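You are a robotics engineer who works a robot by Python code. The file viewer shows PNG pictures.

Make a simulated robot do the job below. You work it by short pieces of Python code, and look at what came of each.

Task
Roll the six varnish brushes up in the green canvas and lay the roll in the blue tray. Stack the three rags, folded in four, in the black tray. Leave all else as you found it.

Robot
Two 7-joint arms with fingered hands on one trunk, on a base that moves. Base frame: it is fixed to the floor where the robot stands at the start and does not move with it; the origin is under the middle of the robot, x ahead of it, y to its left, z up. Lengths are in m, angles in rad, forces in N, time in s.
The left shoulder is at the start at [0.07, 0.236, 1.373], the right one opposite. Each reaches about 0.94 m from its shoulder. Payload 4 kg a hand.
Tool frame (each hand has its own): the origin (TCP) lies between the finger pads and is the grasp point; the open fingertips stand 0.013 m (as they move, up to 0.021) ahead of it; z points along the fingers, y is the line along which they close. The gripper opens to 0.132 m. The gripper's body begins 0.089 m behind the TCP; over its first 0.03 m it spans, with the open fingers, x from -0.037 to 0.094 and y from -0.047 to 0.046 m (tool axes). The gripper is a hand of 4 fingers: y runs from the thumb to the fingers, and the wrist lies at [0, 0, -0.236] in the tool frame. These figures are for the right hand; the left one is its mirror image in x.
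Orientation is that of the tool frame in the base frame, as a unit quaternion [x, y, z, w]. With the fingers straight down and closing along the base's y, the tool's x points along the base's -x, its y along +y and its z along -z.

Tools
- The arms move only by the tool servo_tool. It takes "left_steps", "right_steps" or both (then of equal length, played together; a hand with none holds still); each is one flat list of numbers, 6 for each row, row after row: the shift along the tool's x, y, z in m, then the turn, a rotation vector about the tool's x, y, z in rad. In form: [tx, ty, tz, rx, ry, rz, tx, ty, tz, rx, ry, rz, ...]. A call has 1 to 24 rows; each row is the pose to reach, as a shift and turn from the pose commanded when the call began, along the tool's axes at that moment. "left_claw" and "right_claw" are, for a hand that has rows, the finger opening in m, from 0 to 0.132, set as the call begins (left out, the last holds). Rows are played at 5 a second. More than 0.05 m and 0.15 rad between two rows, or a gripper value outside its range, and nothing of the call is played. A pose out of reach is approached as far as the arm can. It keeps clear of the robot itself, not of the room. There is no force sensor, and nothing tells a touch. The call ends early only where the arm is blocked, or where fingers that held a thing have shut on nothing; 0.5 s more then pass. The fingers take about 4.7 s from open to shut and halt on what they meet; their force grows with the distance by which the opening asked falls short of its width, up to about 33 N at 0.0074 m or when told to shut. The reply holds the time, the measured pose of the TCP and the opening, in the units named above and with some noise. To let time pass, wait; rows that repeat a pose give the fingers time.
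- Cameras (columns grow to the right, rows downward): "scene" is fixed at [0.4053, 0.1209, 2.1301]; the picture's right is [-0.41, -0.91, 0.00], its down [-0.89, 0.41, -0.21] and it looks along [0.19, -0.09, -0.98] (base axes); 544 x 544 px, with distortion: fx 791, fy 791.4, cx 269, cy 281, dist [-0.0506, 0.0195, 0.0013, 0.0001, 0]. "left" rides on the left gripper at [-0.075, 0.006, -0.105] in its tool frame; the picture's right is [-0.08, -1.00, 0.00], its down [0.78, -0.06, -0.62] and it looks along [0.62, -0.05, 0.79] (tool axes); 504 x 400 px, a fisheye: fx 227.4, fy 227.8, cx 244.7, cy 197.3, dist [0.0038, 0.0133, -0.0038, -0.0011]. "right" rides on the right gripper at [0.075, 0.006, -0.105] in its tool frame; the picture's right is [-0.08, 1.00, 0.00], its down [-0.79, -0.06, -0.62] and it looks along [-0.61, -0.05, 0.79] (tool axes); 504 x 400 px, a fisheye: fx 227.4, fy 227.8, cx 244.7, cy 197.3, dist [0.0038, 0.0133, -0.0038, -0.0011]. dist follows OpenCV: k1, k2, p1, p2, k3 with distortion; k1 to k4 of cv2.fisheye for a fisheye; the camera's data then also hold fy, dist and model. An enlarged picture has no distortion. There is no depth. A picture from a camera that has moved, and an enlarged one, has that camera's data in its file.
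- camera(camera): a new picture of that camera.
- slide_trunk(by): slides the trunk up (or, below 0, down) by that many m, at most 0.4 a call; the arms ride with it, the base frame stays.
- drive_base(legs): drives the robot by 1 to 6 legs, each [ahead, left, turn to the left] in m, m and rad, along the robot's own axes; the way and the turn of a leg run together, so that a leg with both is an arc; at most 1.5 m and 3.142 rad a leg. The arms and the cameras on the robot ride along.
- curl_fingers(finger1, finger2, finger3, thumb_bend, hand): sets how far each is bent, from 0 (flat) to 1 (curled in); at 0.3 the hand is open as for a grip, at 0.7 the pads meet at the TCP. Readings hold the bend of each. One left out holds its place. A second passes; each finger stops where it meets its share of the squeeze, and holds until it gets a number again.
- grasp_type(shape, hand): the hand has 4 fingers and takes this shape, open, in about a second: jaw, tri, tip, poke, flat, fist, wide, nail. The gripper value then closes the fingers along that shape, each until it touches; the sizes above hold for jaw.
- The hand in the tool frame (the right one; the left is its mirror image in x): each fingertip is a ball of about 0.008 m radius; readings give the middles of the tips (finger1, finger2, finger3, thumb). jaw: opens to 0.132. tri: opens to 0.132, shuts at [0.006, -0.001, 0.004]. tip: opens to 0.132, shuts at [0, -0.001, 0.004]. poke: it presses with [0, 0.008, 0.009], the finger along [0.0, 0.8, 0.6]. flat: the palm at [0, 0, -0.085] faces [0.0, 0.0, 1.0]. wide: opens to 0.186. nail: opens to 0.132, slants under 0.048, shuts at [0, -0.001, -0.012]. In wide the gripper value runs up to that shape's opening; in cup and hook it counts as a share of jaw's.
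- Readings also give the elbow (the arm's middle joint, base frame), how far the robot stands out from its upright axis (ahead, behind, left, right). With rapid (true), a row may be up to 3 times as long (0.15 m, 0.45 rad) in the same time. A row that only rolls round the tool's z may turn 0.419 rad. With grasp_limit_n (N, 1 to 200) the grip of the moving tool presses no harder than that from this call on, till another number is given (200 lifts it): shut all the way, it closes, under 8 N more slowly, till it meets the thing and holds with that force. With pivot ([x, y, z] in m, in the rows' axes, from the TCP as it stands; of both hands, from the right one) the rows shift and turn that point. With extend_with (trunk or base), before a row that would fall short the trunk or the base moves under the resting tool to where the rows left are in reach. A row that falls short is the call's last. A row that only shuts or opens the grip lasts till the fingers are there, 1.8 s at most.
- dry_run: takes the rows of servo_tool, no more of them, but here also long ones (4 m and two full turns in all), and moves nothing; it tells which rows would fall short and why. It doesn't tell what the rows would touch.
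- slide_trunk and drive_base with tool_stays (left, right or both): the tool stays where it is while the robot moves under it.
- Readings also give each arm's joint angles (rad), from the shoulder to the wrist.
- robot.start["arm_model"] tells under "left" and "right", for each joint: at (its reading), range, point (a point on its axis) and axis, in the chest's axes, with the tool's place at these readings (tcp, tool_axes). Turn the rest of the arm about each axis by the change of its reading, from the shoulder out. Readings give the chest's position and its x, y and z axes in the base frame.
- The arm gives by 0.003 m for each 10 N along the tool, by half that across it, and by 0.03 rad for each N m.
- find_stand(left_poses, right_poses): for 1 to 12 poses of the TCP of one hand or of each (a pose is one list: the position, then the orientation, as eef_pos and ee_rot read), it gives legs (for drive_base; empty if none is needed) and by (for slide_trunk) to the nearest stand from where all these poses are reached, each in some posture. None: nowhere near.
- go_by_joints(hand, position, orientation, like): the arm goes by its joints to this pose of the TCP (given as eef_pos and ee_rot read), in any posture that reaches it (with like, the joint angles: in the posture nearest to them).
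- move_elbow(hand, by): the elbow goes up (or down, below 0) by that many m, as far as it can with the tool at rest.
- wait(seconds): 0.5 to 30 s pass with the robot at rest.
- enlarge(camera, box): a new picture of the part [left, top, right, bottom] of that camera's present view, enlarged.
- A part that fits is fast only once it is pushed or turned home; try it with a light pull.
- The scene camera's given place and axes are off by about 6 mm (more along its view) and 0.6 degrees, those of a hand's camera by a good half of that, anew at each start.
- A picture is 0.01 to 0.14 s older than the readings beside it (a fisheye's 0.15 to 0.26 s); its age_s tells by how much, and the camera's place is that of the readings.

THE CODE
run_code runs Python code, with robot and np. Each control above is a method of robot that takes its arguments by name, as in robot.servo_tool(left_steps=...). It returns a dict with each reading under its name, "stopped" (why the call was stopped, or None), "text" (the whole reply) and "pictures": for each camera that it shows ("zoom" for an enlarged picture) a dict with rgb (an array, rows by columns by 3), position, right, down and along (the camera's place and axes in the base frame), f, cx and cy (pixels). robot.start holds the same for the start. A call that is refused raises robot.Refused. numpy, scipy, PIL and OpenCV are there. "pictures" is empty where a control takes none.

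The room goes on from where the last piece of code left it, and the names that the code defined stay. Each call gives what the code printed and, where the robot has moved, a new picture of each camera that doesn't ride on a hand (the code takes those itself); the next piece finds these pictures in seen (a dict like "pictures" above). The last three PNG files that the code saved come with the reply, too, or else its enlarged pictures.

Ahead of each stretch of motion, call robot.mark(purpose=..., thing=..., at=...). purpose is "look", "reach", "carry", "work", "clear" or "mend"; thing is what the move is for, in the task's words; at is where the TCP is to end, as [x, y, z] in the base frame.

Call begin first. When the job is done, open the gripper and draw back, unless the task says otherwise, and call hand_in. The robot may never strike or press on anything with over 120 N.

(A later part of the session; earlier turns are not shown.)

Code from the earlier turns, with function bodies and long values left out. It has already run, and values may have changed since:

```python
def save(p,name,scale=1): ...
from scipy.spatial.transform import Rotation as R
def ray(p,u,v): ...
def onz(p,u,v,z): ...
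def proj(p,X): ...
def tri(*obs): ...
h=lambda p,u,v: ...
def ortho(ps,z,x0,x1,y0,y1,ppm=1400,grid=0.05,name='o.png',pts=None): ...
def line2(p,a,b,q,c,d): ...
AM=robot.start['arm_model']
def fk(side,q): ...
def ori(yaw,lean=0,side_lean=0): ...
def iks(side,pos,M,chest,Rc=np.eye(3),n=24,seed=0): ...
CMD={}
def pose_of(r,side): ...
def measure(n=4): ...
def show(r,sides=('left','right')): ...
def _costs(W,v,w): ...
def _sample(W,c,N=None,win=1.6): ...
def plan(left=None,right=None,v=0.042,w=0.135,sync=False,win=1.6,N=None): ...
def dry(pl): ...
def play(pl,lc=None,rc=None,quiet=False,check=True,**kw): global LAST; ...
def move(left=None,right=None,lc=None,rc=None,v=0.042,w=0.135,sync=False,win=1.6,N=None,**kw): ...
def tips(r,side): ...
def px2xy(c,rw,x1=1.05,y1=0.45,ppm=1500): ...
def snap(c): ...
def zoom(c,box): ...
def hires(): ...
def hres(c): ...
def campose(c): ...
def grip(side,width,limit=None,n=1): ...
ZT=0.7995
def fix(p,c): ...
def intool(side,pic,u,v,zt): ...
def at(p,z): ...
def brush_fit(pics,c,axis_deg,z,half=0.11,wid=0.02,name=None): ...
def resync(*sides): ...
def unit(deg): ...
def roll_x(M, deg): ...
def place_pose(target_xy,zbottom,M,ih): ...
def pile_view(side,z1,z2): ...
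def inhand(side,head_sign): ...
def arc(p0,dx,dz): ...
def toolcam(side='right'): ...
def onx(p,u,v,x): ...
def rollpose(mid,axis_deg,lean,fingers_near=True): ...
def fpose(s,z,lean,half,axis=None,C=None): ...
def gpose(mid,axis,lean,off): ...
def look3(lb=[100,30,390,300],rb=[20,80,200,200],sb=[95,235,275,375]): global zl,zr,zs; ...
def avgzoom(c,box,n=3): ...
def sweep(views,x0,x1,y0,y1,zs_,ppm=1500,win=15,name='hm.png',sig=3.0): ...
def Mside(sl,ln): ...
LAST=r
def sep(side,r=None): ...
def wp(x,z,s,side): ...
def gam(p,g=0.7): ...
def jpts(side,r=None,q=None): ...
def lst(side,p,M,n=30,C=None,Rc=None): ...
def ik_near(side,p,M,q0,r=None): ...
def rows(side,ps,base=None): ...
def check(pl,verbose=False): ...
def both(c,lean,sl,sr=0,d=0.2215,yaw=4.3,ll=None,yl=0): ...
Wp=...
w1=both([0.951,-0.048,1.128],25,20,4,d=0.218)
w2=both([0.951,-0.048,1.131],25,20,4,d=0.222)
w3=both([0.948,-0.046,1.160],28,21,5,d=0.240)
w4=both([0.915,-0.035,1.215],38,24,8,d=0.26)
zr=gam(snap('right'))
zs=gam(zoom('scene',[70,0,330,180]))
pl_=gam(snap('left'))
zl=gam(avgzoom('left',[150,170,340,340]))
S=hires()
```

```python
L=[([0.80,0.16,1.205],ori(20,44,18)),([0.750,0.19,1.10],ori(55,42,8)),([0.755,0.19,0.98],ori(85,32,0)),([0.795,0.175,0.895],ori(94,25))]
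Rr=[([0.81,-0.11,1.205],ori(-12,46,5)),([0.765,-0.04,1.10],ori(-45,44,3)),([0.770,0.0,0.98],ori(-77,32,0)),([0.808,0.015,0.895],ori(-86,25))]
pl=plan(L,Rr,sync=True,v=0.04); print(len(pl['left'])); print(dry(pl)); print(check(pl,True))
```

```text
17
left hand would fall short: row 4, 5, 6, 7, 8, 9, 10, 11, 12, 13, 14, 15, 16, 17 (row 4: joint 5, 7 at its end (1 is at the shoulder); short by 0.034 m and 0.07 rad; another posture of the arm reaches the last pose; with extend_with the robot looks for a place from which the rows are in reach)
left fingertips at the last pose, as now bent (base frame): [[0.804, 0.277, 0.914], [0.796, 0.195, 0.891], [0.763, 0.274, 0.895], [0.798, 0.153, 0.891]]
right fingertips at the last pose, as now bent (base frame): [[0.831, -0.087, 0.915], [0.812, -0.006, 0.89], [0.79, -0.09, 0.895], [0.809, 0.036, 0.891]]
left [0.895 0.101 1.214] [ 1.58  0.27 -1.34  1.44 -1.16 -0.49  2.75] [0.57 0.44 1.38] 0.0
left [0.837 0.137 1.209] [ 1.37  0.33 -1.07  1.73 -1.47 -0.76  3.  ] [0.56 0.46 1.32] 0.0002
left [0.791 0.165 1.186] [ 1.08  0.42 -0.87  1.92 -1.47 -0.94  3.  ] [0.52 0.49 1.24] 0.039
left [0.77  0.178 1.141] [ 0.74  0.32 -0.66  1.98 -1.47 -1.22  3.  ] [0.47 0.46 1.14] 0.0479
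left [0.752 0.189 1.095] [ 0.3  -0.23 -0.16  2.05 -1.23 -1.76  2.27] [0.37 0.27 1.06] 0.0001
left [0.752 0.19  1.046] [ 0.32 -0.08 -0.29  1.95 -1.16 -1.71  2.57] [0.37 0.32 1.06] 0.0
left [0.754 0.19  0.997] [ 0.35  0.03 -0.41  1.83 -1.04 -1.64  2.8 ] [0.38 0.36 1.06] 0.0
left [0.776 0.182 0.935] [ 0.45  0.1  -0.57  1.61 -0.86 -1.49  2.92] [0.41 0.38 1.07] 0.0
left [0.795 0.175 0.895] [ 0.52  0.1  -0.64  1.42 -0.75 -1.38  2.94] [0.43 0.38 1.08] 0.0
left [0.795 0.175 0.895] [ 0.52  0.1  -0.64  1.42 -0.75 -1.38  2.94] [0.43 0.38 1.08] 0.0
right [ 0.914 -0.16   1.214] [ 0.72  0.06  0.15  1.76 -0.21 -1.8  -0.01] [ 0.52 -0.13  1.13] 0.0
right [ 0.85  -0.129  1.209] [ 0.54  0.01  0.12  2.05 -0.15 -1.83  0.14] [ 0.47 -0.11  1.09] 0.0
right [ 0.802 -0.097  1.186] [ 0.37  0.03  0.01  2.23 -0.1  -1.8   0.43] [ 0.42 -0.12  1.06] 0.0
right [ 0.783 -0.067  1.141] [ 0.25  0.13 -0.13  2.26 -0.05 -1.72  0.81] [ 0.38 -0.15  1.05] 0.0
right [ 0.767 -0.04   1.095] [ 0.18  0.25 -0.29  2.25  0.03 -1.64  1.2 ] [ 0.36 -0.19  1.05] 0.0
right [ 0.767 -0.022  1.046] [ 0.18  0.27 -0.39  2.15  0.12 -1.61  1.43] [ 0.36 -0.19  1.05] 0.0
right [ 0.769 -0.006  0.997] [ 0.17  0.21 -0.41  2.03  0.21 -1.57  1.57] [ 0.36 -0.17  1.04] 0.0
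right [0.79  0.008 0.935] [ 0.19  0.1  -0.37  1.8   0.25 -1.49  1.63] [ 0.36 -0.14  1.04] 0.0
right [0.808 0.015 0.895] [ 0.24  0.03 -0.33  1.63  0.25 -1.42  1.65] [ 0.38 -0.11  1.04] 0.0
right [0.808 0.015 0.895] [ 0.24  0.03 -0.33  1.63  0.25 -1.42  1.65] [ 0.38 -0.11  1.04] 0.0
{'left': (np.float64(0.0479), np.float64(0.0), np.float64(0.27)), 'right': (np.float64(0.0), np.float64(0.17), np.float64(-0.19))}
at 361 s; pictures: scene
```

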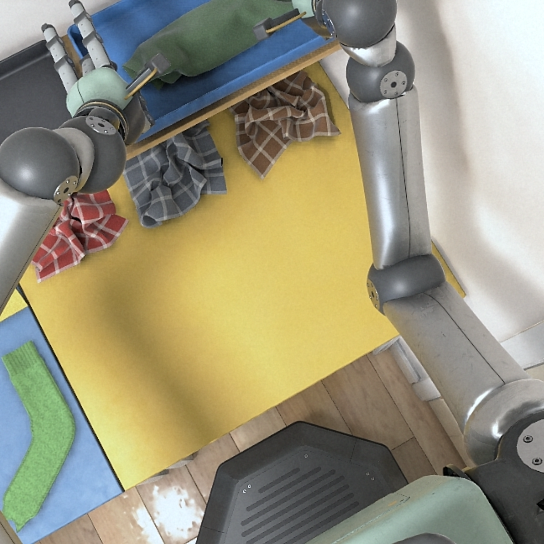

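```python
def swivel(side,p,M,q,dz=-0.02,n=22):
    lo,hi=np.array(AM[side]['range']).T; C=np.array(LAST['chest position']); A=np.array(LAST['chest axes']).T
    pc=A.T@(np.array(p)-C); Mc=A.T@M; q=np.array(q,float); out=[]
    for k in range(n):
        def g(x):
            t,Q,_=fk(side,x); return np.r_[t-pc,0.3*R.from_matrix(Q@Mc.T).as_rotvec()]
        J=np.array([(g(q+1e-5*np.eye(7)[i])-g(q))/1e-5 for i in range(7)]).T
        nv=np.linalg.svd(J)[2][-1]
        if k==0:
            e0=fk(side,q)[2][3][2]; e1=fk(side,q+0.01*nv)[2][3][2]; nv=nv if (e1-e0)*dz>0 else -nv
        elif nv@prev<0: nv=-nv
        prev=nv; q=q+0.18*nv
        for _ in range(3):
            J=np.array([(g(q+1e-5*np.eye(7)[i])-g(q))/1e-5 for i in range(7)]).T; q=q-np.linalg.pinv(J)@g(q)
        out.append((q.copy(),C+A@fk(side,q)[2][3],np.min(np.minimum(q-lo,hi-q))))
    return out
for p,M in [CMD['left'],(np.array([0.90,0.20,1.215]),ori(4,45,22))]:
    q,e=ik_near('left',p,M,LAST['left_joint angles']); print('pose',p,q.round(2))
    for q,el,m in swivel('left',p,M,q)[::2]: print('  ',q.round(2),el.round(3),round(m,2))
```

```text
pose [0.9053 0.0946 1.215 ] [ 1.59  0.24 -1.35  1.38 -1.14 -0.46  2.69]
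   [ 1.51  0.22 -1.23  1.37 -1.19 -0.54  2.63] [0.574 0.422 1.365] 0.27
   [ 1.38  0.17 -1.    1.34 -1.29 -0.7   2.51] [0.574 0.407 1.324] 0.17
   [ 1.25  0.09 -0.77  1.31 -1.38 -0.88  2.39] [0.569 0.384 1.287] 0.09
   [ 1.15 -0.01 -0.54  1.29 -1.44 -1.07  2.25] [0.562 0.353 1.256] 0.03
   [ 1.06 -0.12 -0.33  1.28 -1.46 -1.26  2.1 ] [0.55  0.319 1.232] 0.01
   [ 0.98 -0.23 -0.16  1.3  -1.4  -1.42  1.88] [0.536 0.286 1.213] 0.07
   [ 0.92 -0.3  -0.09  1.36 -1.22 -1.51  1.63] [0.522 0.265 1.196] 0.1
   [ 0.86 -0.33 -0.09  1.42 -0.98 -1.55  1.38] [0.51  0.255 1.182] 0.08
   [ 0.81 -0.34 -0.12  1.47 -0.72 -1.56  1.14] [0.5   0.25  1.171] 0.06
   [ 0.78 -0.34 -0.17  1.5  -0.45 -1.57  0.91] [0.492 0.247 1.164] 0.06
   [ 0.76 -0.34 -0.23  1.52 -0.18 -1.57  0.69] [0.488 0.245 1.16 ] 0.06
pose [0.9   0.2   1.215] [ 1.55  0.52 -1.36  1.64 -1.08 -0.55  2.64]
   [ 1.47  0.5  -1.23  1.63 -1.14 -0.61  2.59] [0.541 0.512 1.351] 0.33
   [ 1.31  0.44 -0.99  1.61 -1.25 -0.73  2.48] [0.542 0.496 1.306] 0.22
   [ 1.17  0.35 -0.75  1.58 -1.36 -0.87  2.37] [0.541 0.47  1.264] 0.11
   [ 1.05  0.23 -0.52  1.56 -1.46 -1.02  2.26] [0.538 0.434 1.228] 0.01
   [ 0.96  0.08 -0.3   1.53 -1.55 -1.19  2.13] [0.533 0.39  1.201] -0.08
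   [ 0.9  -0.07 -0.09  1.52 -1.61 -1.37  1.98] [0.526 0.342 1.184] -0.14
   [ 0.86 -0.2   0.06  1.53 -1.55 -1.5   1.77] [0.515 0.302 1.174] -0.08
   [ 0.8  -0.25  0.1   1.59 -1.34 -1.55  1.51] [0.503 0.285 1.162] 0.13
   [ 0.75 -0.27  0.08  1.64 -1.09 -1.56  1.27] [0.491 0.278 1.149] 0.14
   [ 0.71 -0.27  0.03  1.68 -0.82 -1.56  1.03] [0.481 0.275 1.139] 0.13
   [ 0.67 -0.26 -0.02  1.71 -0.55 -1.56  0.81] [0.473 0.275 1.131] 0.14
at 361 s; pictures: none, as the robot has not moved
```

```python
for p,M in [(np.array([0.885,0.12,1.21]),ori(4,52,20)),(np.array([0.86,0.14,1.205]),ori(4,58,15)),(np.array([0.86,0.14,1.205]),ori(4,60,5))]:
    q,e=ik_near('left',p,M,LAST['left_joint angles']); sw=swivel('left',p,M,q,n=26); print('pose',p,q.round(2),round(e,4),'min margin',round(min(m for _,_,m in sw),2),sw[-1][0].round(2),sw[-1][1].round(3))
```

```text
pose [0.885 0.12  1.21 ] [ 1.56  0.32 -1.44  1.65 -1.11 -0.8   2.81] 0.0 min margin 0.17 [ 0.68 -0.23 -0.61  1.67  0.99 -1.39 -0.17] [0.471 0.269 1.131]
pose [0.86  0.14  1.205] [ 1.56  0.33 -1.48  1.78 -1.22 -0.96  2.93] 0.0 min margin 0.13 [ 0.72 -0.01 -0.87  1.8   1.12 -1.4  -0.07] [0.478 0.338 1.126]
pose [0.86  0.14  1.205] [ 1.62  0.23 -1.56  1.72 -1.38 -0.98  3.  ] 0.0 min margin -0.13 [ 0.92  0.16 -1.14  1.79  0.95 -1.53  0.26] [0.514 0.397 1.173]
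at 361 s; pictures: none, as the robot has not moved
```

```python
robot.mark(purpose='reach',thing='grey rag: near corners',at=[0.795,0.175,0.895])
r=move([([0.885,0.12,1.21],ori(4,52,20))],[([0.86,-0.135,1.21],ori(-4,44,6))])
r=robot.move_elbow(hand='left',by=-0.27); LAST=r; show(r); print(r['text'][:300])
```

```text
t 362.7 stopped None
  left [0.8845, 0.1201, 1.2104] err mm [-0.5  0.1  0.4] rot 0.003 w 0.023 elbow [0.5641, 0.453, 1.375] q [1.566, 0.316, -1.426, 1.66, -1.131, -0.799, 2.833]
  right [0.8598, -0.1365, 1.2091] err mm [-0.2 -1.5 -0.9] rot 0.003 w 0.0252 elbow [0.4751, -0.107, 1.093] q [0.555, -0.007, 0.161, 2.037, -0.197, -1.812, 0.106]
t 365.2 stopped None
  left [0.8842, 0.1187, 1.211] err mm [-0.8 -1.3  1. ] rot 0.004 w 0.023 elbow [0.4758, 0.3341, 1.1251] q [0.696, -0.051, -0.522, 1.756, -0.267, -1.459, 1.035]
  right [0.86, -0.137, 1.2094] err mm [ 0.  -2.  -0.6] rot 0.003 w 0.0252 elbow [0.475, -0.1069, 1.0941] q [0.555, -0.007, 0.161, 2.035, -0.199, -1.81, 0.106]
clock: 365.2
left_eef_pos: [0.8842, 0.1187, 1.211]
left_ee_rot: [0.548, 0.699, 0.209, 0.409]
left_width: 0.023
left_shape: tip
left_bend: [0.02, 0.63, 0.02, 0.63]
left_fingertips: [[-0.0237, 0.1014, -0.0099], [0.0007, 0.0199, 0.0056], [0.0235, 0.1014, -0.0104], [0.0006, -0.0214, 0.004]]
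left_joint a
at 365 s; pictures: scene
```

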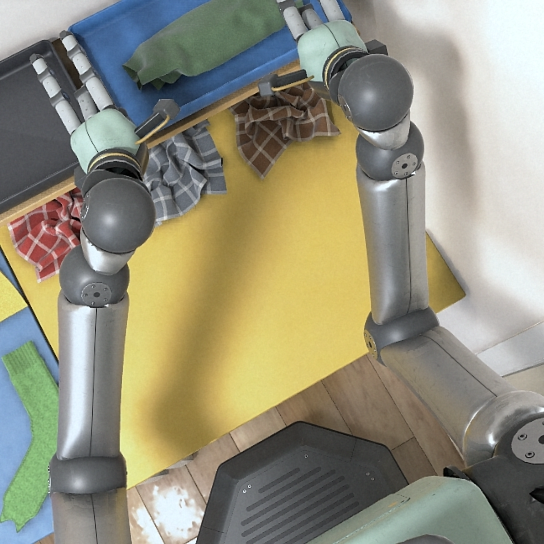

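```python
L=[([0.80,0.16,1.20],ori(20,50,12)),([0.750,0.19,1.10],ori(55,44,5)),([0.755,0.19,0.98],ori(85,32,0)),([0.800,0.175,0.890],ori(94,25))]
Rr=[([0.80,-0.10,1.20],ori(-16,46,5)),([0.765,-0.04,1.10],ori(-47,44,3)),([0.770,0.0,0.98],ori(-77,32,0)),([0.812,0.010,0.890],ori(-86,25))]
r=move(L,Rr,sync=True,v=0.04,lc=0.03,rc=0.03)
zl=gam(avgzoom('left',[200,0,450,200]),0.85); zr=gam(avgzoom('right',[40,0,290,200]),0.85); save(zl,'zl.png',2); save(zr,'z.png',2)
```

```text
t 369.5 stopped None
  left [0.7996, 0.1749, 0.8903] err mm [-0.4 -0.1  0.3] rot 0.007 w 0.0286 elbow [0.3861, 0.3391, 1.06] q [0.386, -0.009, -0.653, 1.461, 0.295, -1.415, 1.927]
  right [0.8133, 0.0091, 0.8891] err mm [ 1.3 -0.9 -0.9] rot 0.004 w 0.0305 elbow [0.3759, -0.1141, 1.042] q [0.236, 0.031, -0.305, 1.616, 0.22, -1.405, 1.663]
at 370 s; pictures: scene, zl.png, z.png
```

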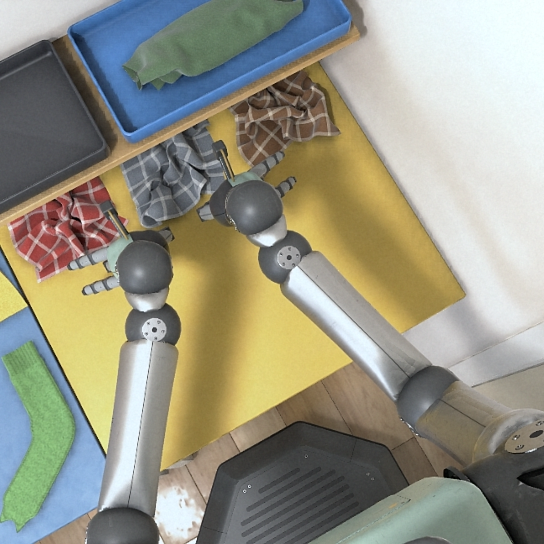

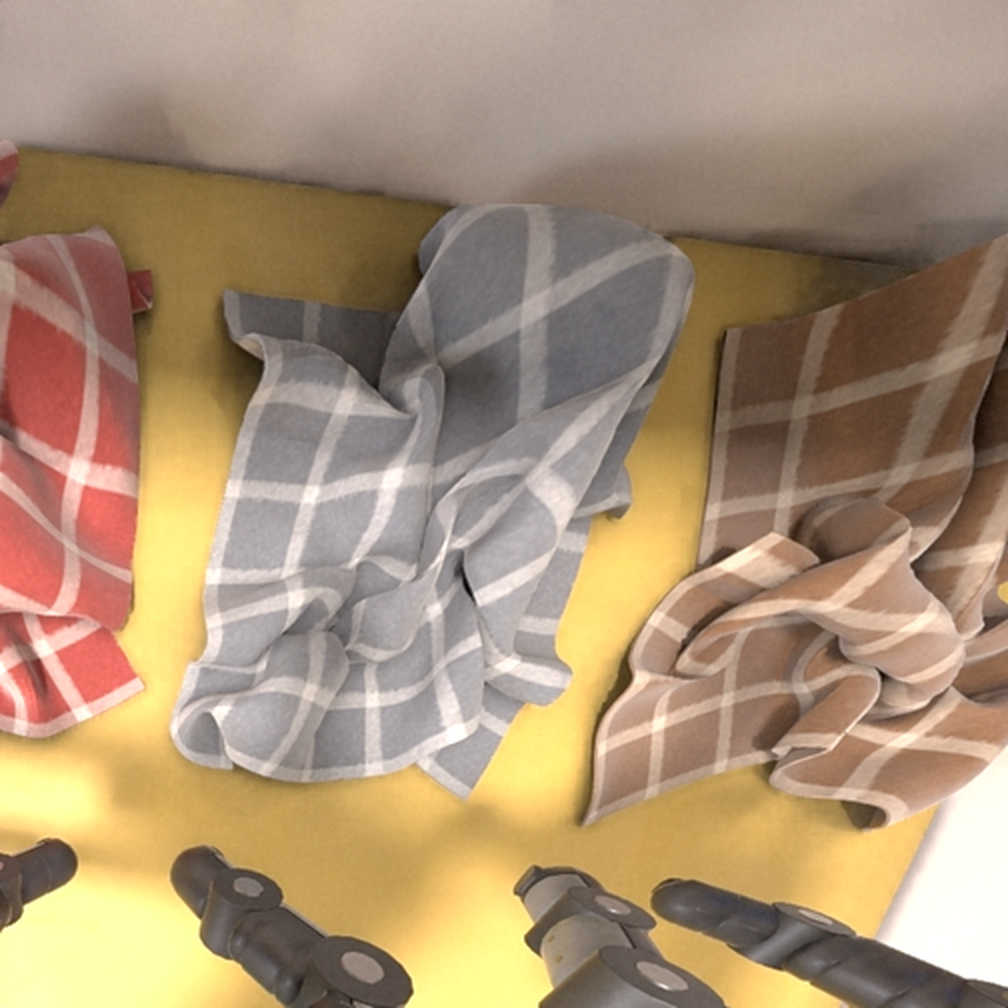

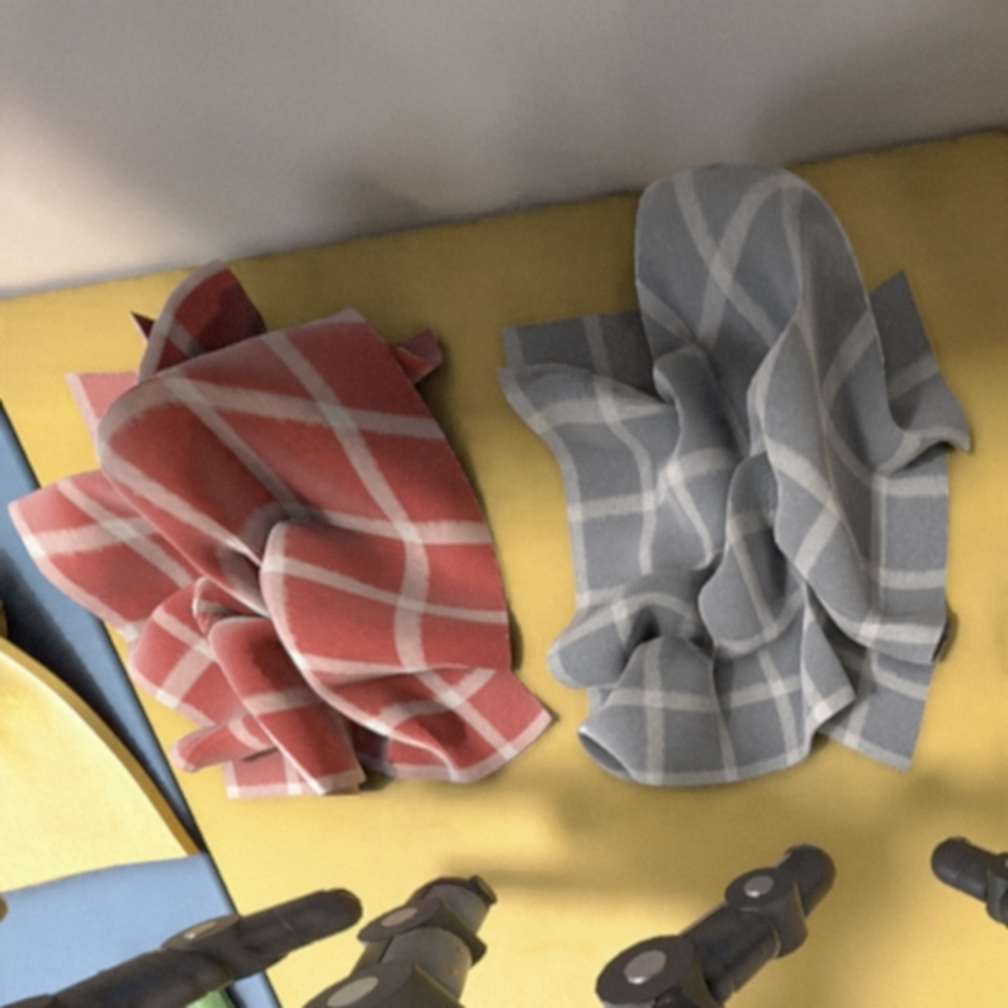

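```python
zl=gam(avgzoom('left',[255,100,395,200],4),0.9); zr=gam(avgzoom('right',[150,75,290,175],4),0.9); save(zl,'zl.png',2); save(zr,'z.png',2)
S=hires()
Hm,cf=sweep([[zl],[zr],S],0.82,0.94,-0.03,0.19,list(np.arange(0.798,0.856,0.0015)),ppm=2300,win=15,name='hm.png',sig=4.0)
```

```text
at 370 s; pictures: zl.png, z.png, hm.png
```

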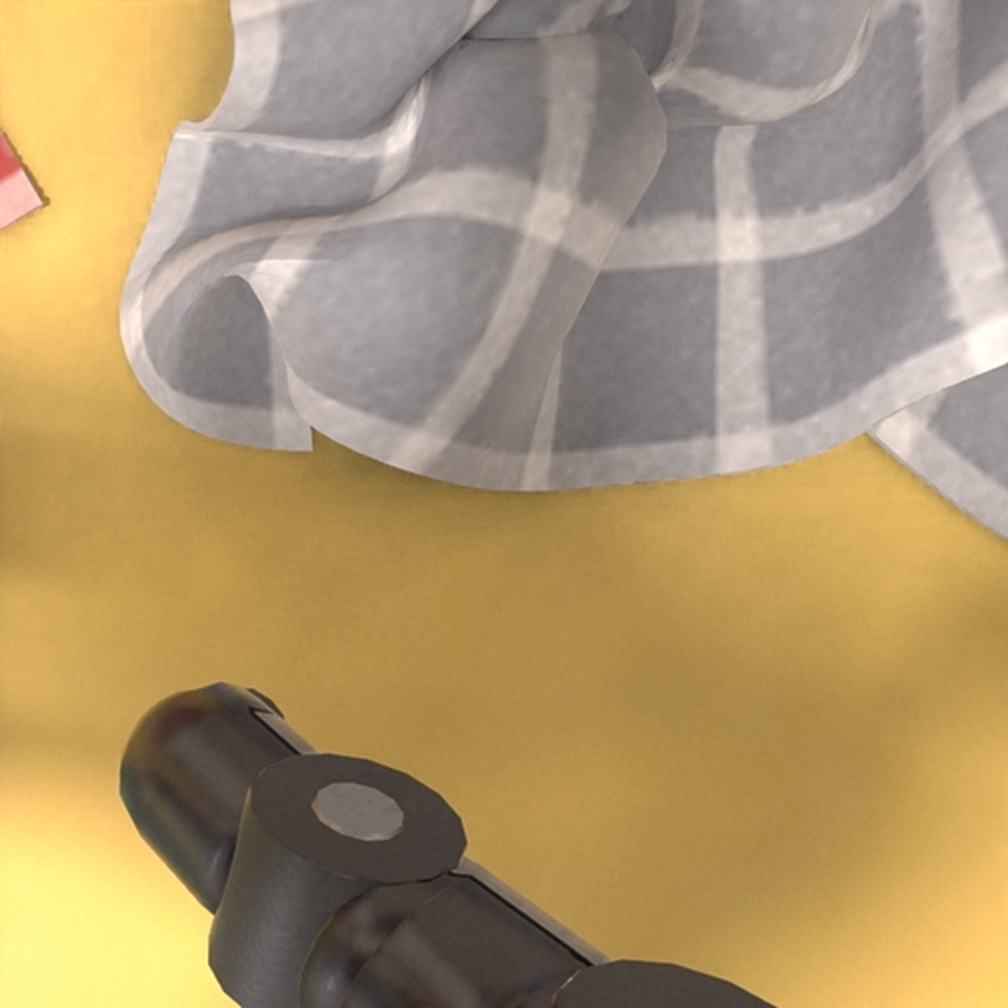

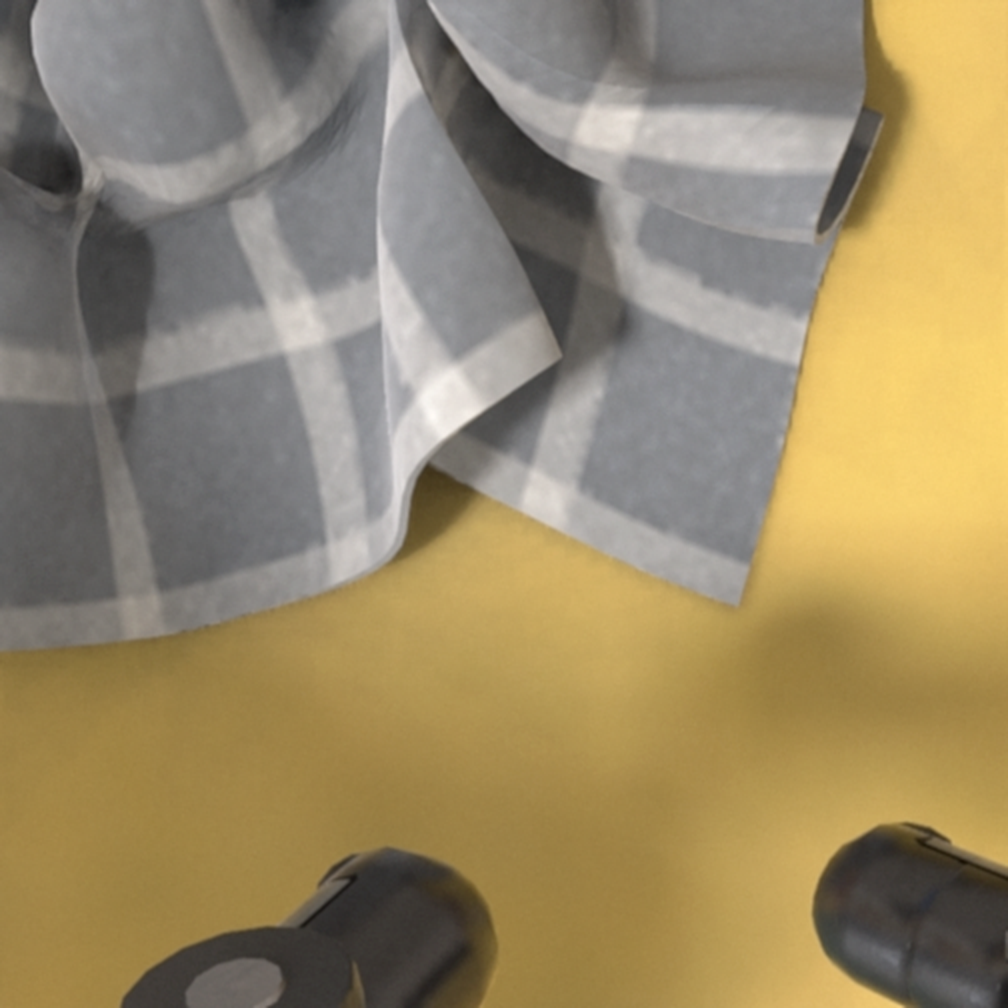

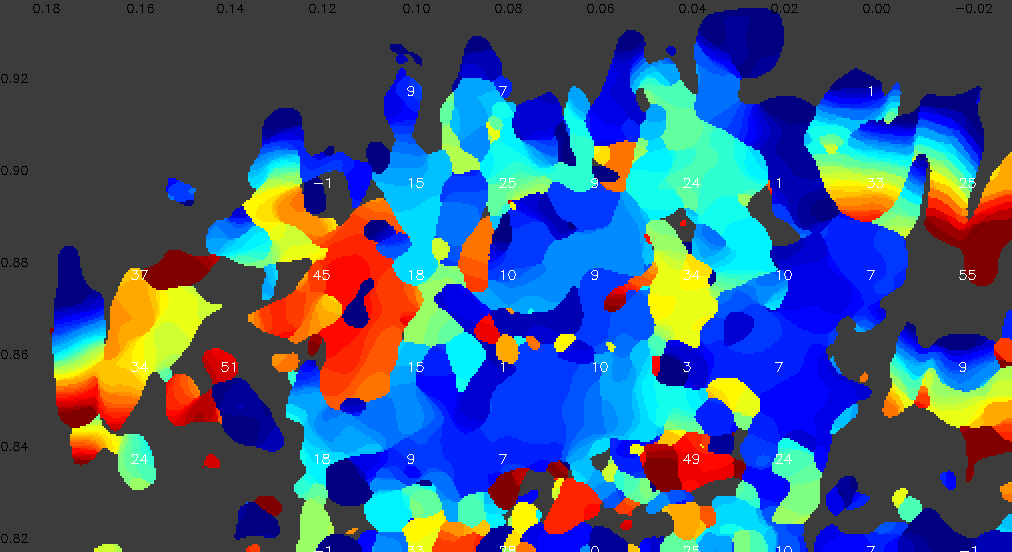

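```python
zr2=gam(avgzoom('right',[95,100,175,180],4),0.9); zs=gam(avgzoom('scene',[120,175,185,240],4),0.9)
save(zr2,'z.png',2); save(zs,'s.png',2)
```

```text
at 370 s; pictures: z.png, s.png
```

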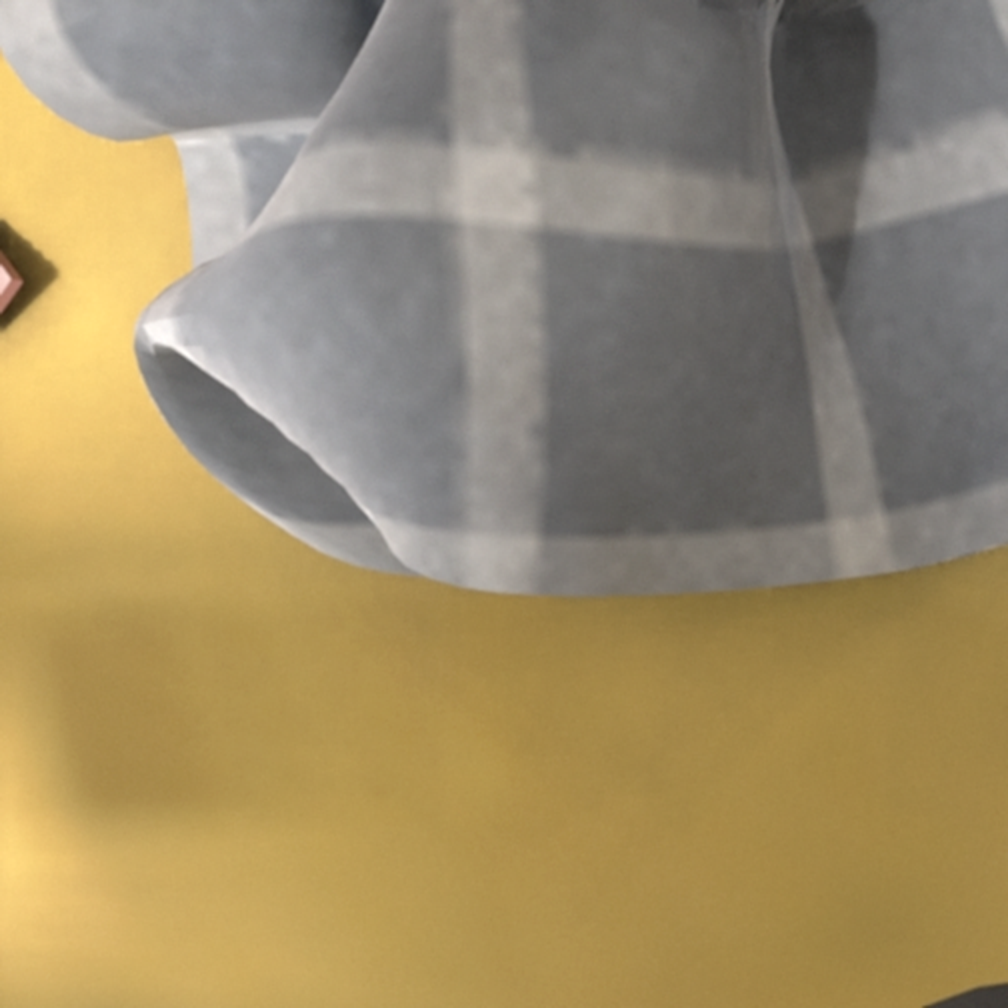

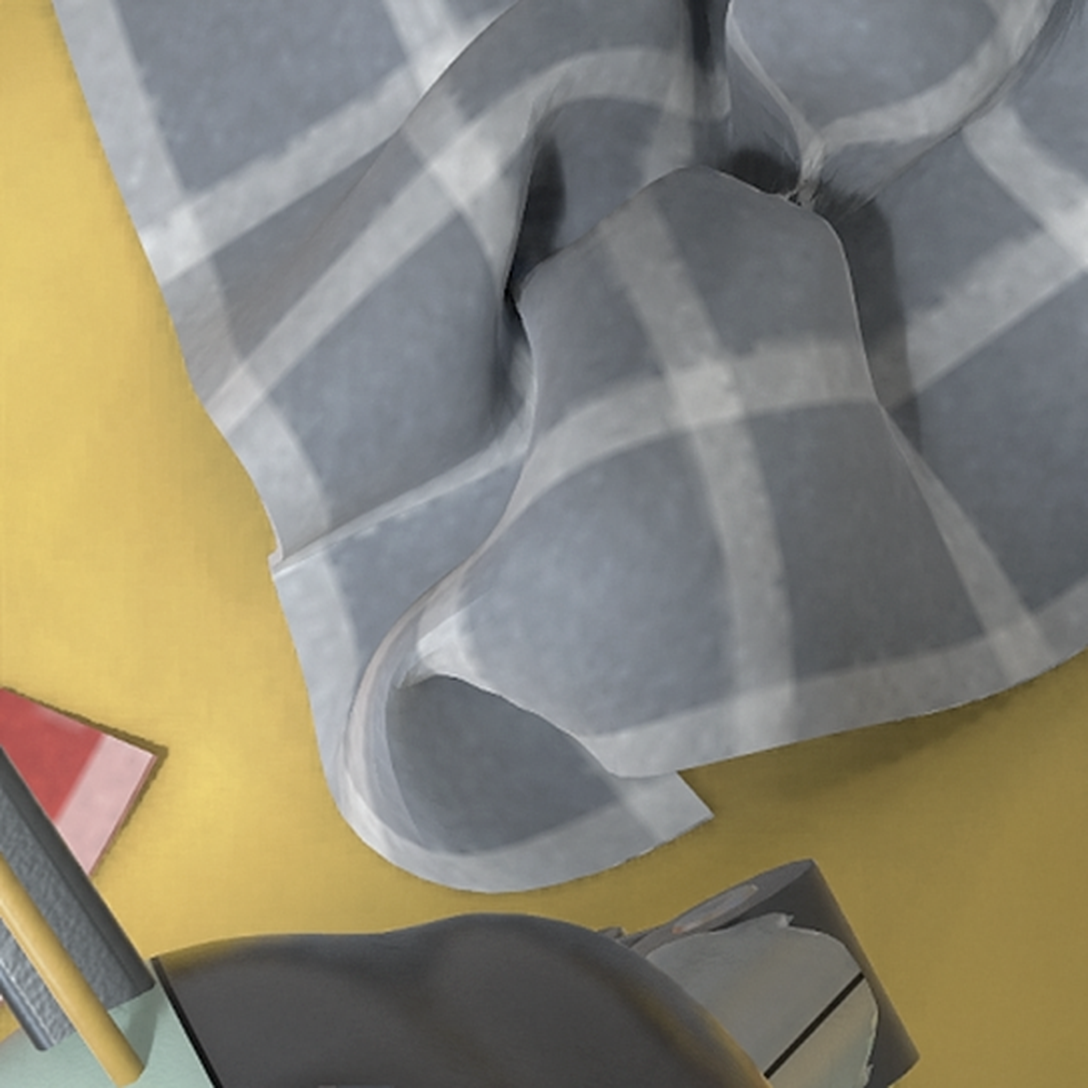

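```python
print('corner',tri(h(zl,311,450),h(zs,713,817)))
print('arch stripe1 at edge',tri(h(zl,245,276),h(zs,420,672),h(zr2,150,345)))
print('near edge stripe2',tri(h(zl,408,470),h(zs,765,752),h(zr2,505,593)))
print('rim stripe',tri(h(zl,127,325),h(zs,345,815)))
print('rim kink',tri(h(zl,178,127),h(zs,272,568),h(zr2,175,135)))
print('cross',tri(h(zl,552,215),h(zs,705,392),h(zr2,498,183)))
print('right corner',onz(zr,740/2,604/2,ZT+0.003).round(4), onz(zr,545/2,518/2,ZT+0.003).round(4), onz(zr,802/2,345/2,ZT+0.003).round(4))
```

```text
corner (array([0.844 , 0.1254, 0.8132]), [0.0021, 0.0021])
arch stripe1 at edge (array([0.8648, 0.1452, 0.8295]), [0.0024, 0.003, 0.0007])
near edge stripe2 (array([0.8426, 0.116 , 0.8278]), [0.0023, 0.0031, 0.0011])
rim stripe (array([0.8552, 0.1595, 0.828 ]), [0.0024, 0.0024])
rim kink (array([0.8884, 0.1551, 0.8089]), [0.0027, 0.0032, 0.0009])
cross (array([0.877 , 0.1068, 0.8369]), [0.0017, 0.0026, 0.0013])
right corner [0.8497 0.0008 0.8025] [0.8619 0.0293 0.8025] [ 0.8849 -0.0078  0.8025]
at 370 s; pictures: none, as the robot has not moved
```

```python
print(onz(zl,311/2,450/2,0.813).round(4),onz(zl,127/2,325/2,0.828).round(4),onz(zl,245/2,276/2,0.8295).round(4),onz(zl,300/2,405/2,0.829).round(4))
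robot.mark(purpose='reach',thing='grey rag: near left corner',at=[0.853,0.150,0.823])
ML=ori(96,24)
pL=np.array([0.852,0.1505,0.824])
r=move([(pL+[-0.020,0.004,0.040],ML,0.02),(pL+[-0.008,0,0.022],None,0.012)],[([0.80,-0.02,0.89],None)],lc=0.026,win=1.3)
zl=gam(avgzoom('left',[190,100,330,220]),0.9); save(zl,'zl.png',2); print(tips(r,'left').round(4))
```

```text
[0.8457 0.1239 0.813 ] [0.8569 0.1578 0.828 ] [0.8654 0.1427 0.8295] [0.8498 0.1314 0.829 ]
t 371.2 stopped None
  left [0.8434, 0.1505, 0.8466] err mm [-0.6  0.   0.6] rot 0.003 w 0.0252 elbow [0.4201, 0.2939, 1.0839] q [0.49, -0.15, -0.571, 1.103, 0.26, -1.229, 1.939]
  right [0.8016, -0.0214, 0.8895] err mm [ 1.6 -1.4 -0.5] rot 0.005 w 0.0305 elbow [0.357, -0.1179, 1.0359] q [0.176, 0.033, -0.222, 1.688, 0.19, -1.417, 1.611]
[[0.85   0.2525 0.8644]
 [0.8432 0.1713 0.8417]
 [0.8088 0.2449 0.843 ]
 [0.8467 0.129  0.8445]]
at 371 s; pictures: scene, zl.png
```

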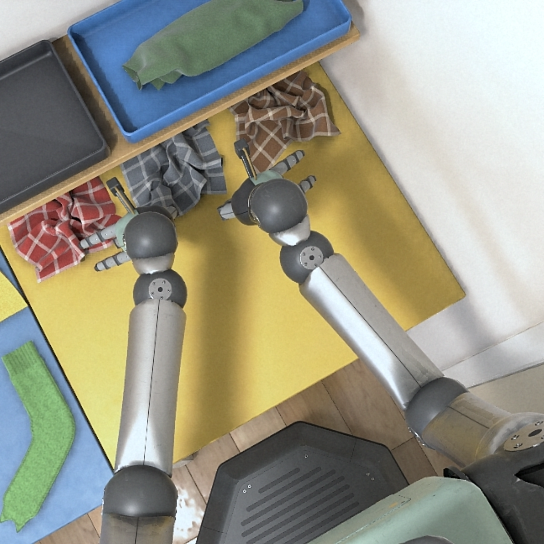

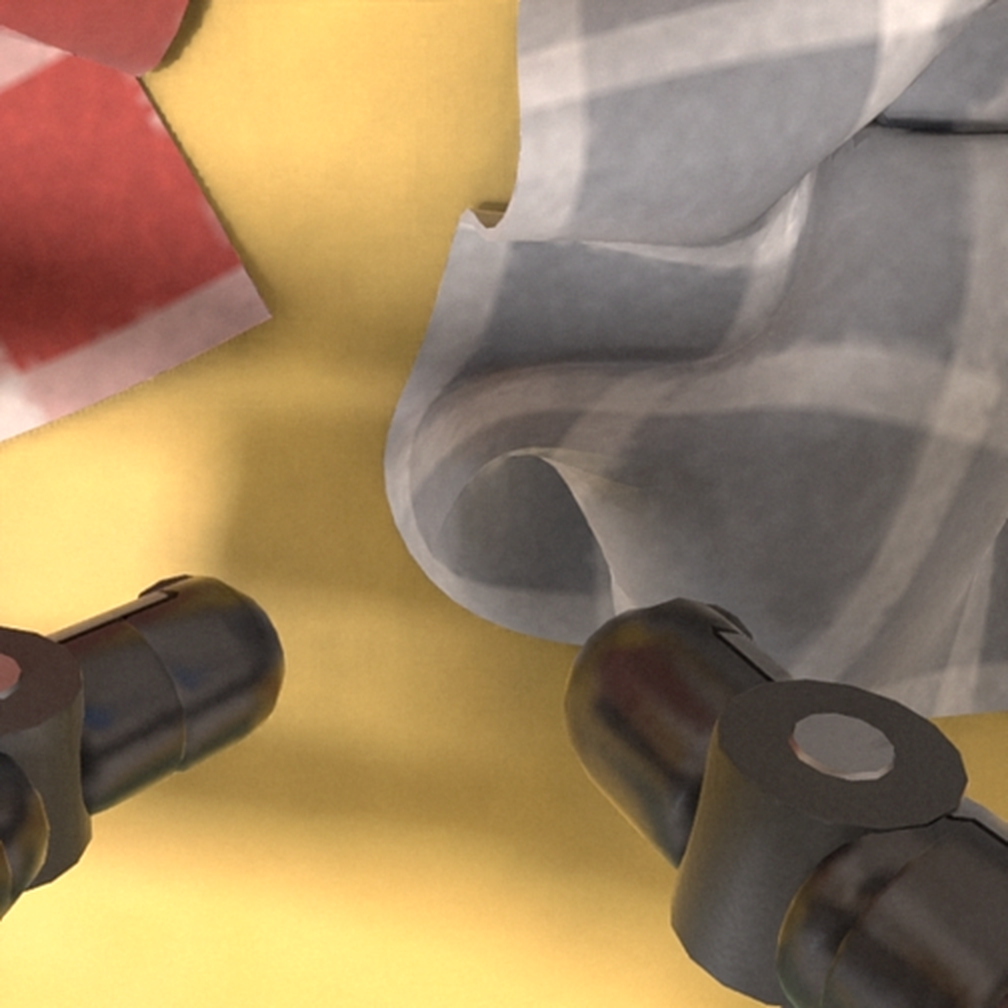

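```python
pL=np.array([0.8545,0.153,0.8235])
r=move([(pL+[-0.002,0,0.010],None,0.008),(pL,None,0.006)],win=1.0)
r=move([(pL+[0,0.002,0],None,None,5)],lc=0,win=1.0,grasp_limit_n=20)
print(sep('left'))
robot.mark(purpose='work',thing='grey rag: draw it out from under the shelf',at=[0.80,0.17,0.86])
r=move([(pL+[-0.008,0.003,0.018],None,0.01),([0.80,0.172,0.862],ori(96,20),0.02)],win=1.2)
print(sep('left'))
save(gam(snap('left'),0.9),'zl.png',2); save(gam(snap('right'),0.9),'z.png',2)
```

```text
t 372.7 stopped None
  left [0.8543, 0.1523, 0.8233] err mm [-0.2 -0.7 -0.2] rot 0.004 w 0.0252 elbow [0.4298, 0.29, 1.0921] q [0.525, -0.166, -0.55, 0.977, 0.204, -1.141, 1.983]
t 375.2 stopped None
  left [0.8549, 0.1545, 0.824] err mm [ 0.4 -0.5  0.5] rot 0.004 w 0.0 elbow [0.4301, 0.2912, 1.092] q [0.525, -0.164, -0.546, 0.981, 0.202, -1.143, 1.981]
0.0146
t 377.0 stopped None
  left [0.7994, 0.1719, 0.8622] err mm [-0.6 -0.1  0.2] rot 0.003 w 0.0 elbow [0.3921, 0.3178, 1.0639] q [0.396, -0.075, -0.572, 1.337, 0.251, -1.408, 1.929]
0.0139
at 377 s; pictures: scene, zl.png, z.png
```

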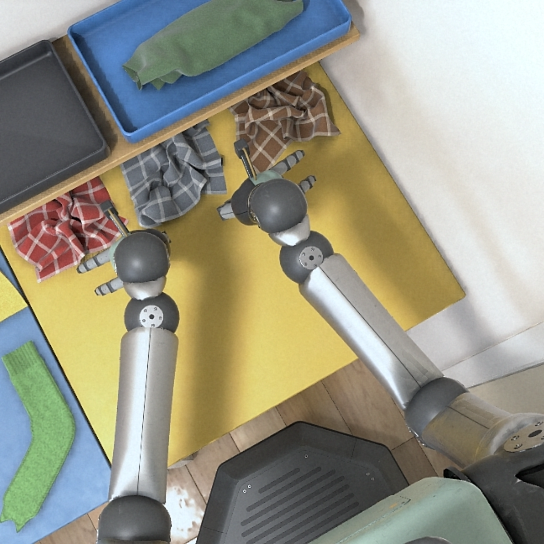

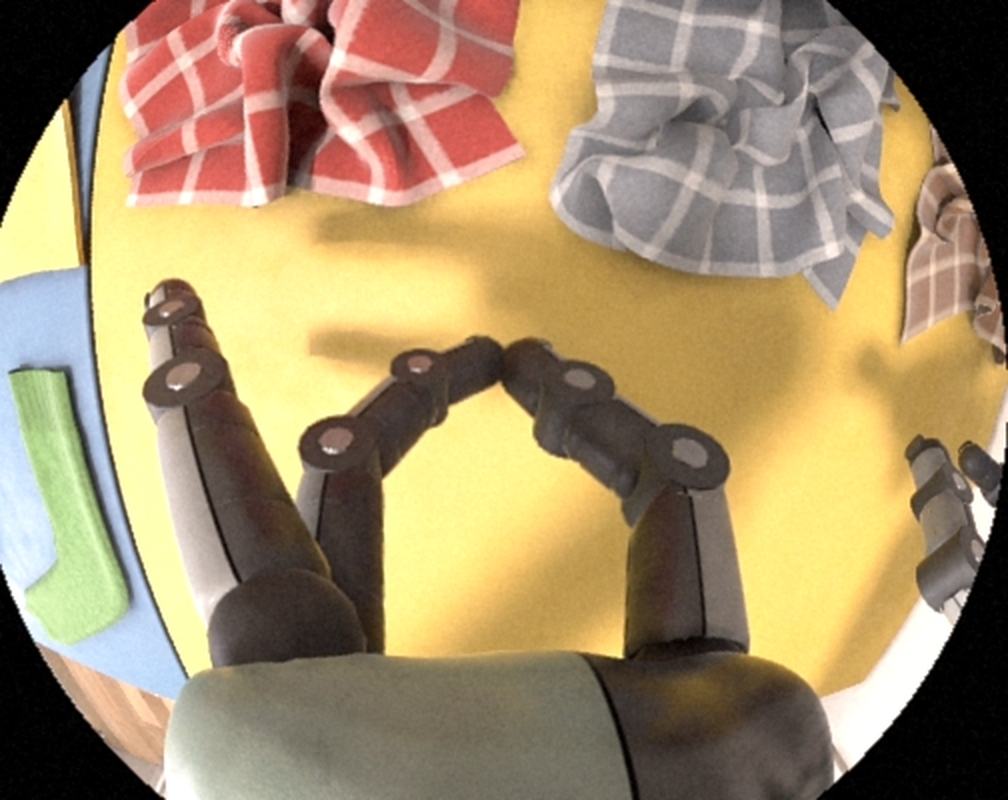

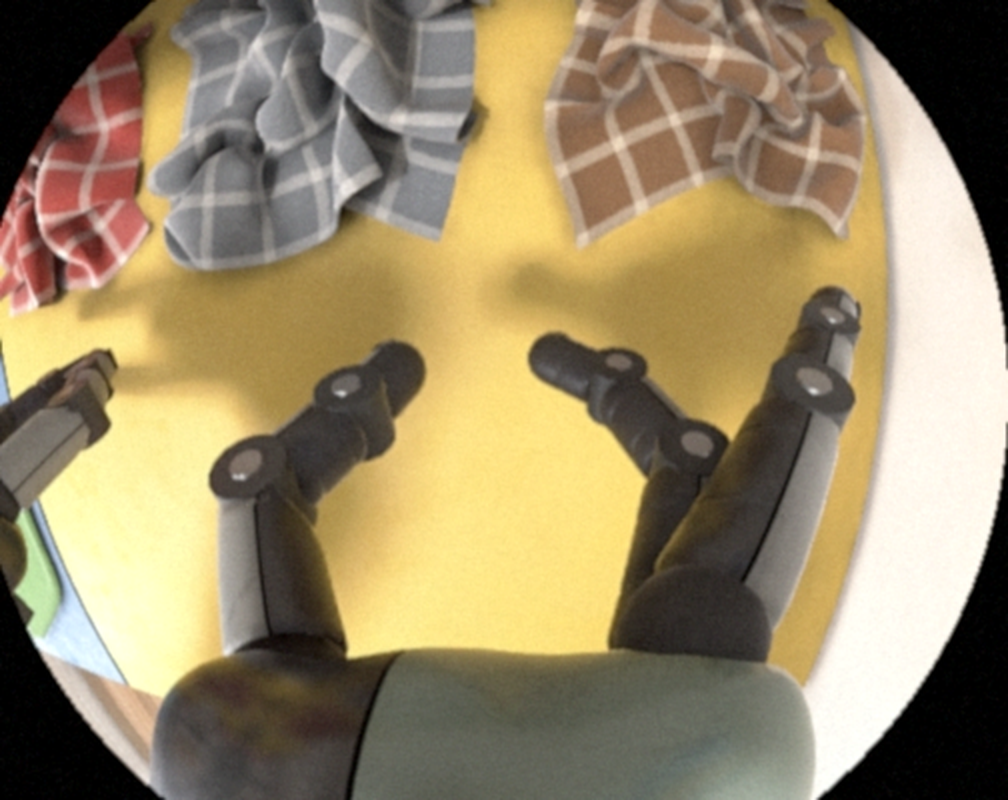

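```python
zl=gam(avgzoom('left',[250,50,370,160]),0.9); save(zl,'zl.png',2)
zs=gam(avgzoom('scene',[120,175,185,240],3),0.9); save(zs,'s.png',2)
ortho([zl],0.818,0.82,0.90,0.09,0.20,ppm=8000,grid=0.01,name='o.png');
```

```text
at 377 s; pictures: zl.png, s.png, o.png
```

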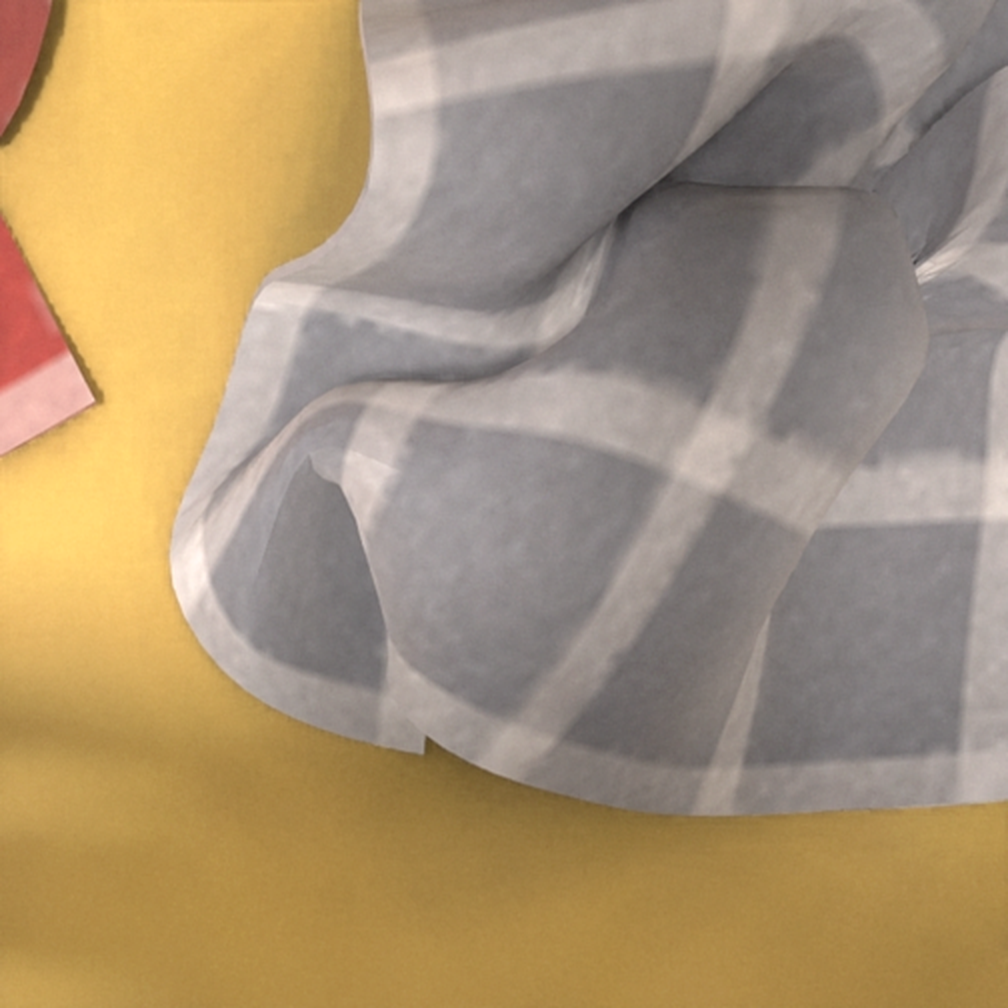

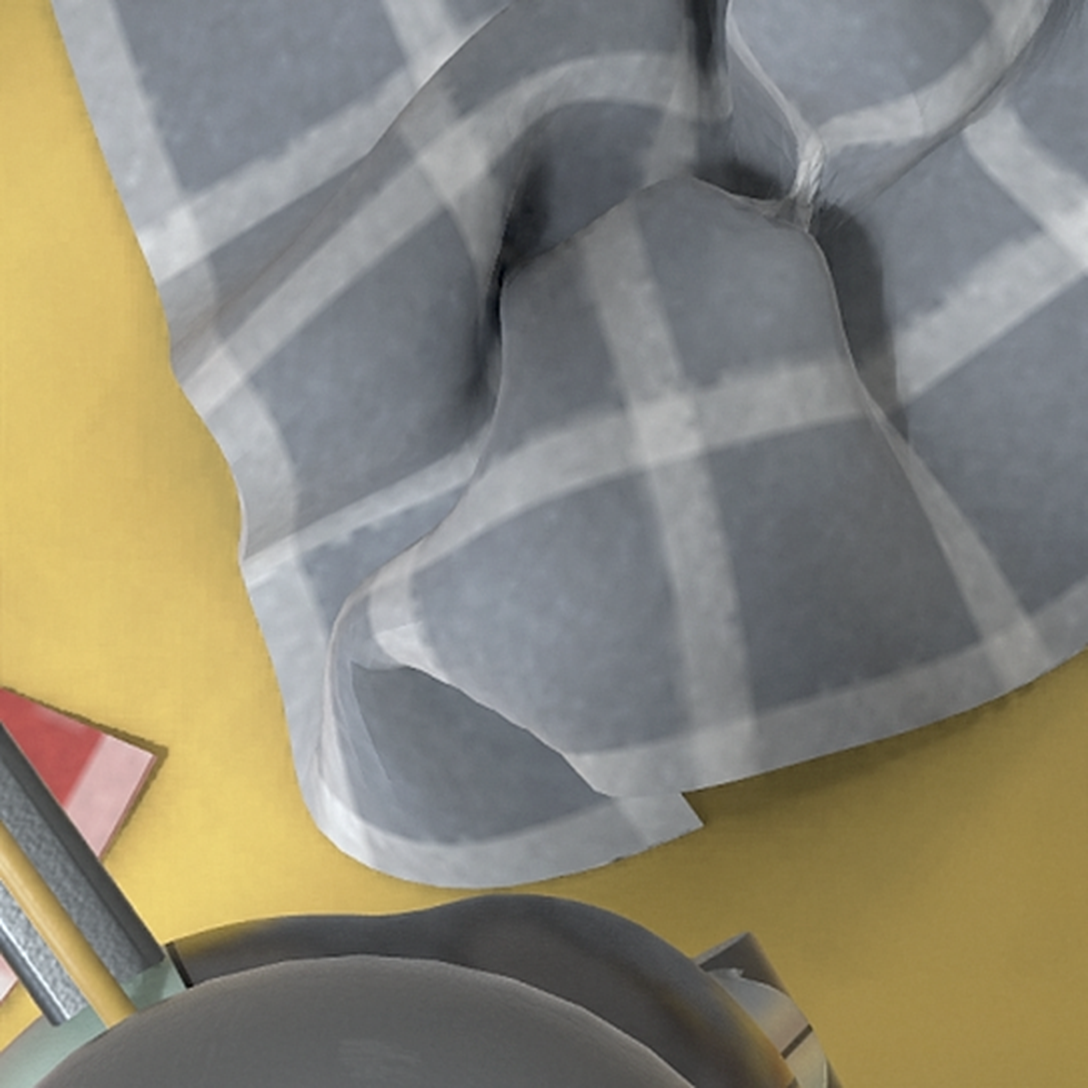

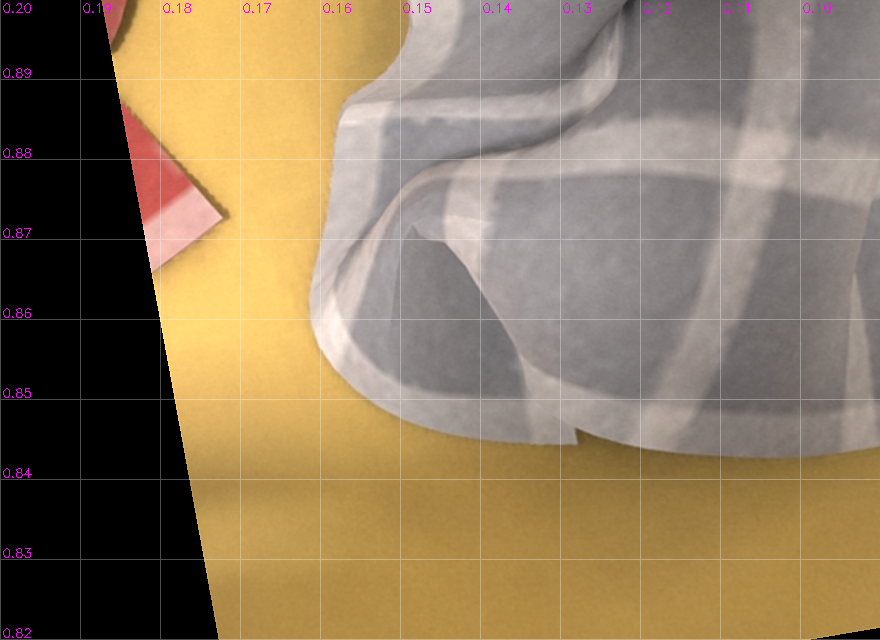

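```python
s=snap('scene'); l=snap('left'); r_=snap('right')
save(s,'s.png',2); save(l,'l.png',2); save(r_,'r.png',2)
print(CMD)
```

```text
{'left': (array([0.8  , 0.172, 0.862]), array([[-0.9344, -0.1026,  0.3411],
       [-0.1001,  0.9947,  0.025 ],
       [-0.3419, -0.0107, -0.9397]])), 'right': (array([ 0.8 , -0.02,  0.89]), array([[ 0.9041,  0.0701,  0.4215],
       [ 0.0629, -0.9975,  0.031 ],
       [ 0.4226, -0.0015, -0.9063]]))}
at 377 s; pictures: s.png, l.png, r.png
```

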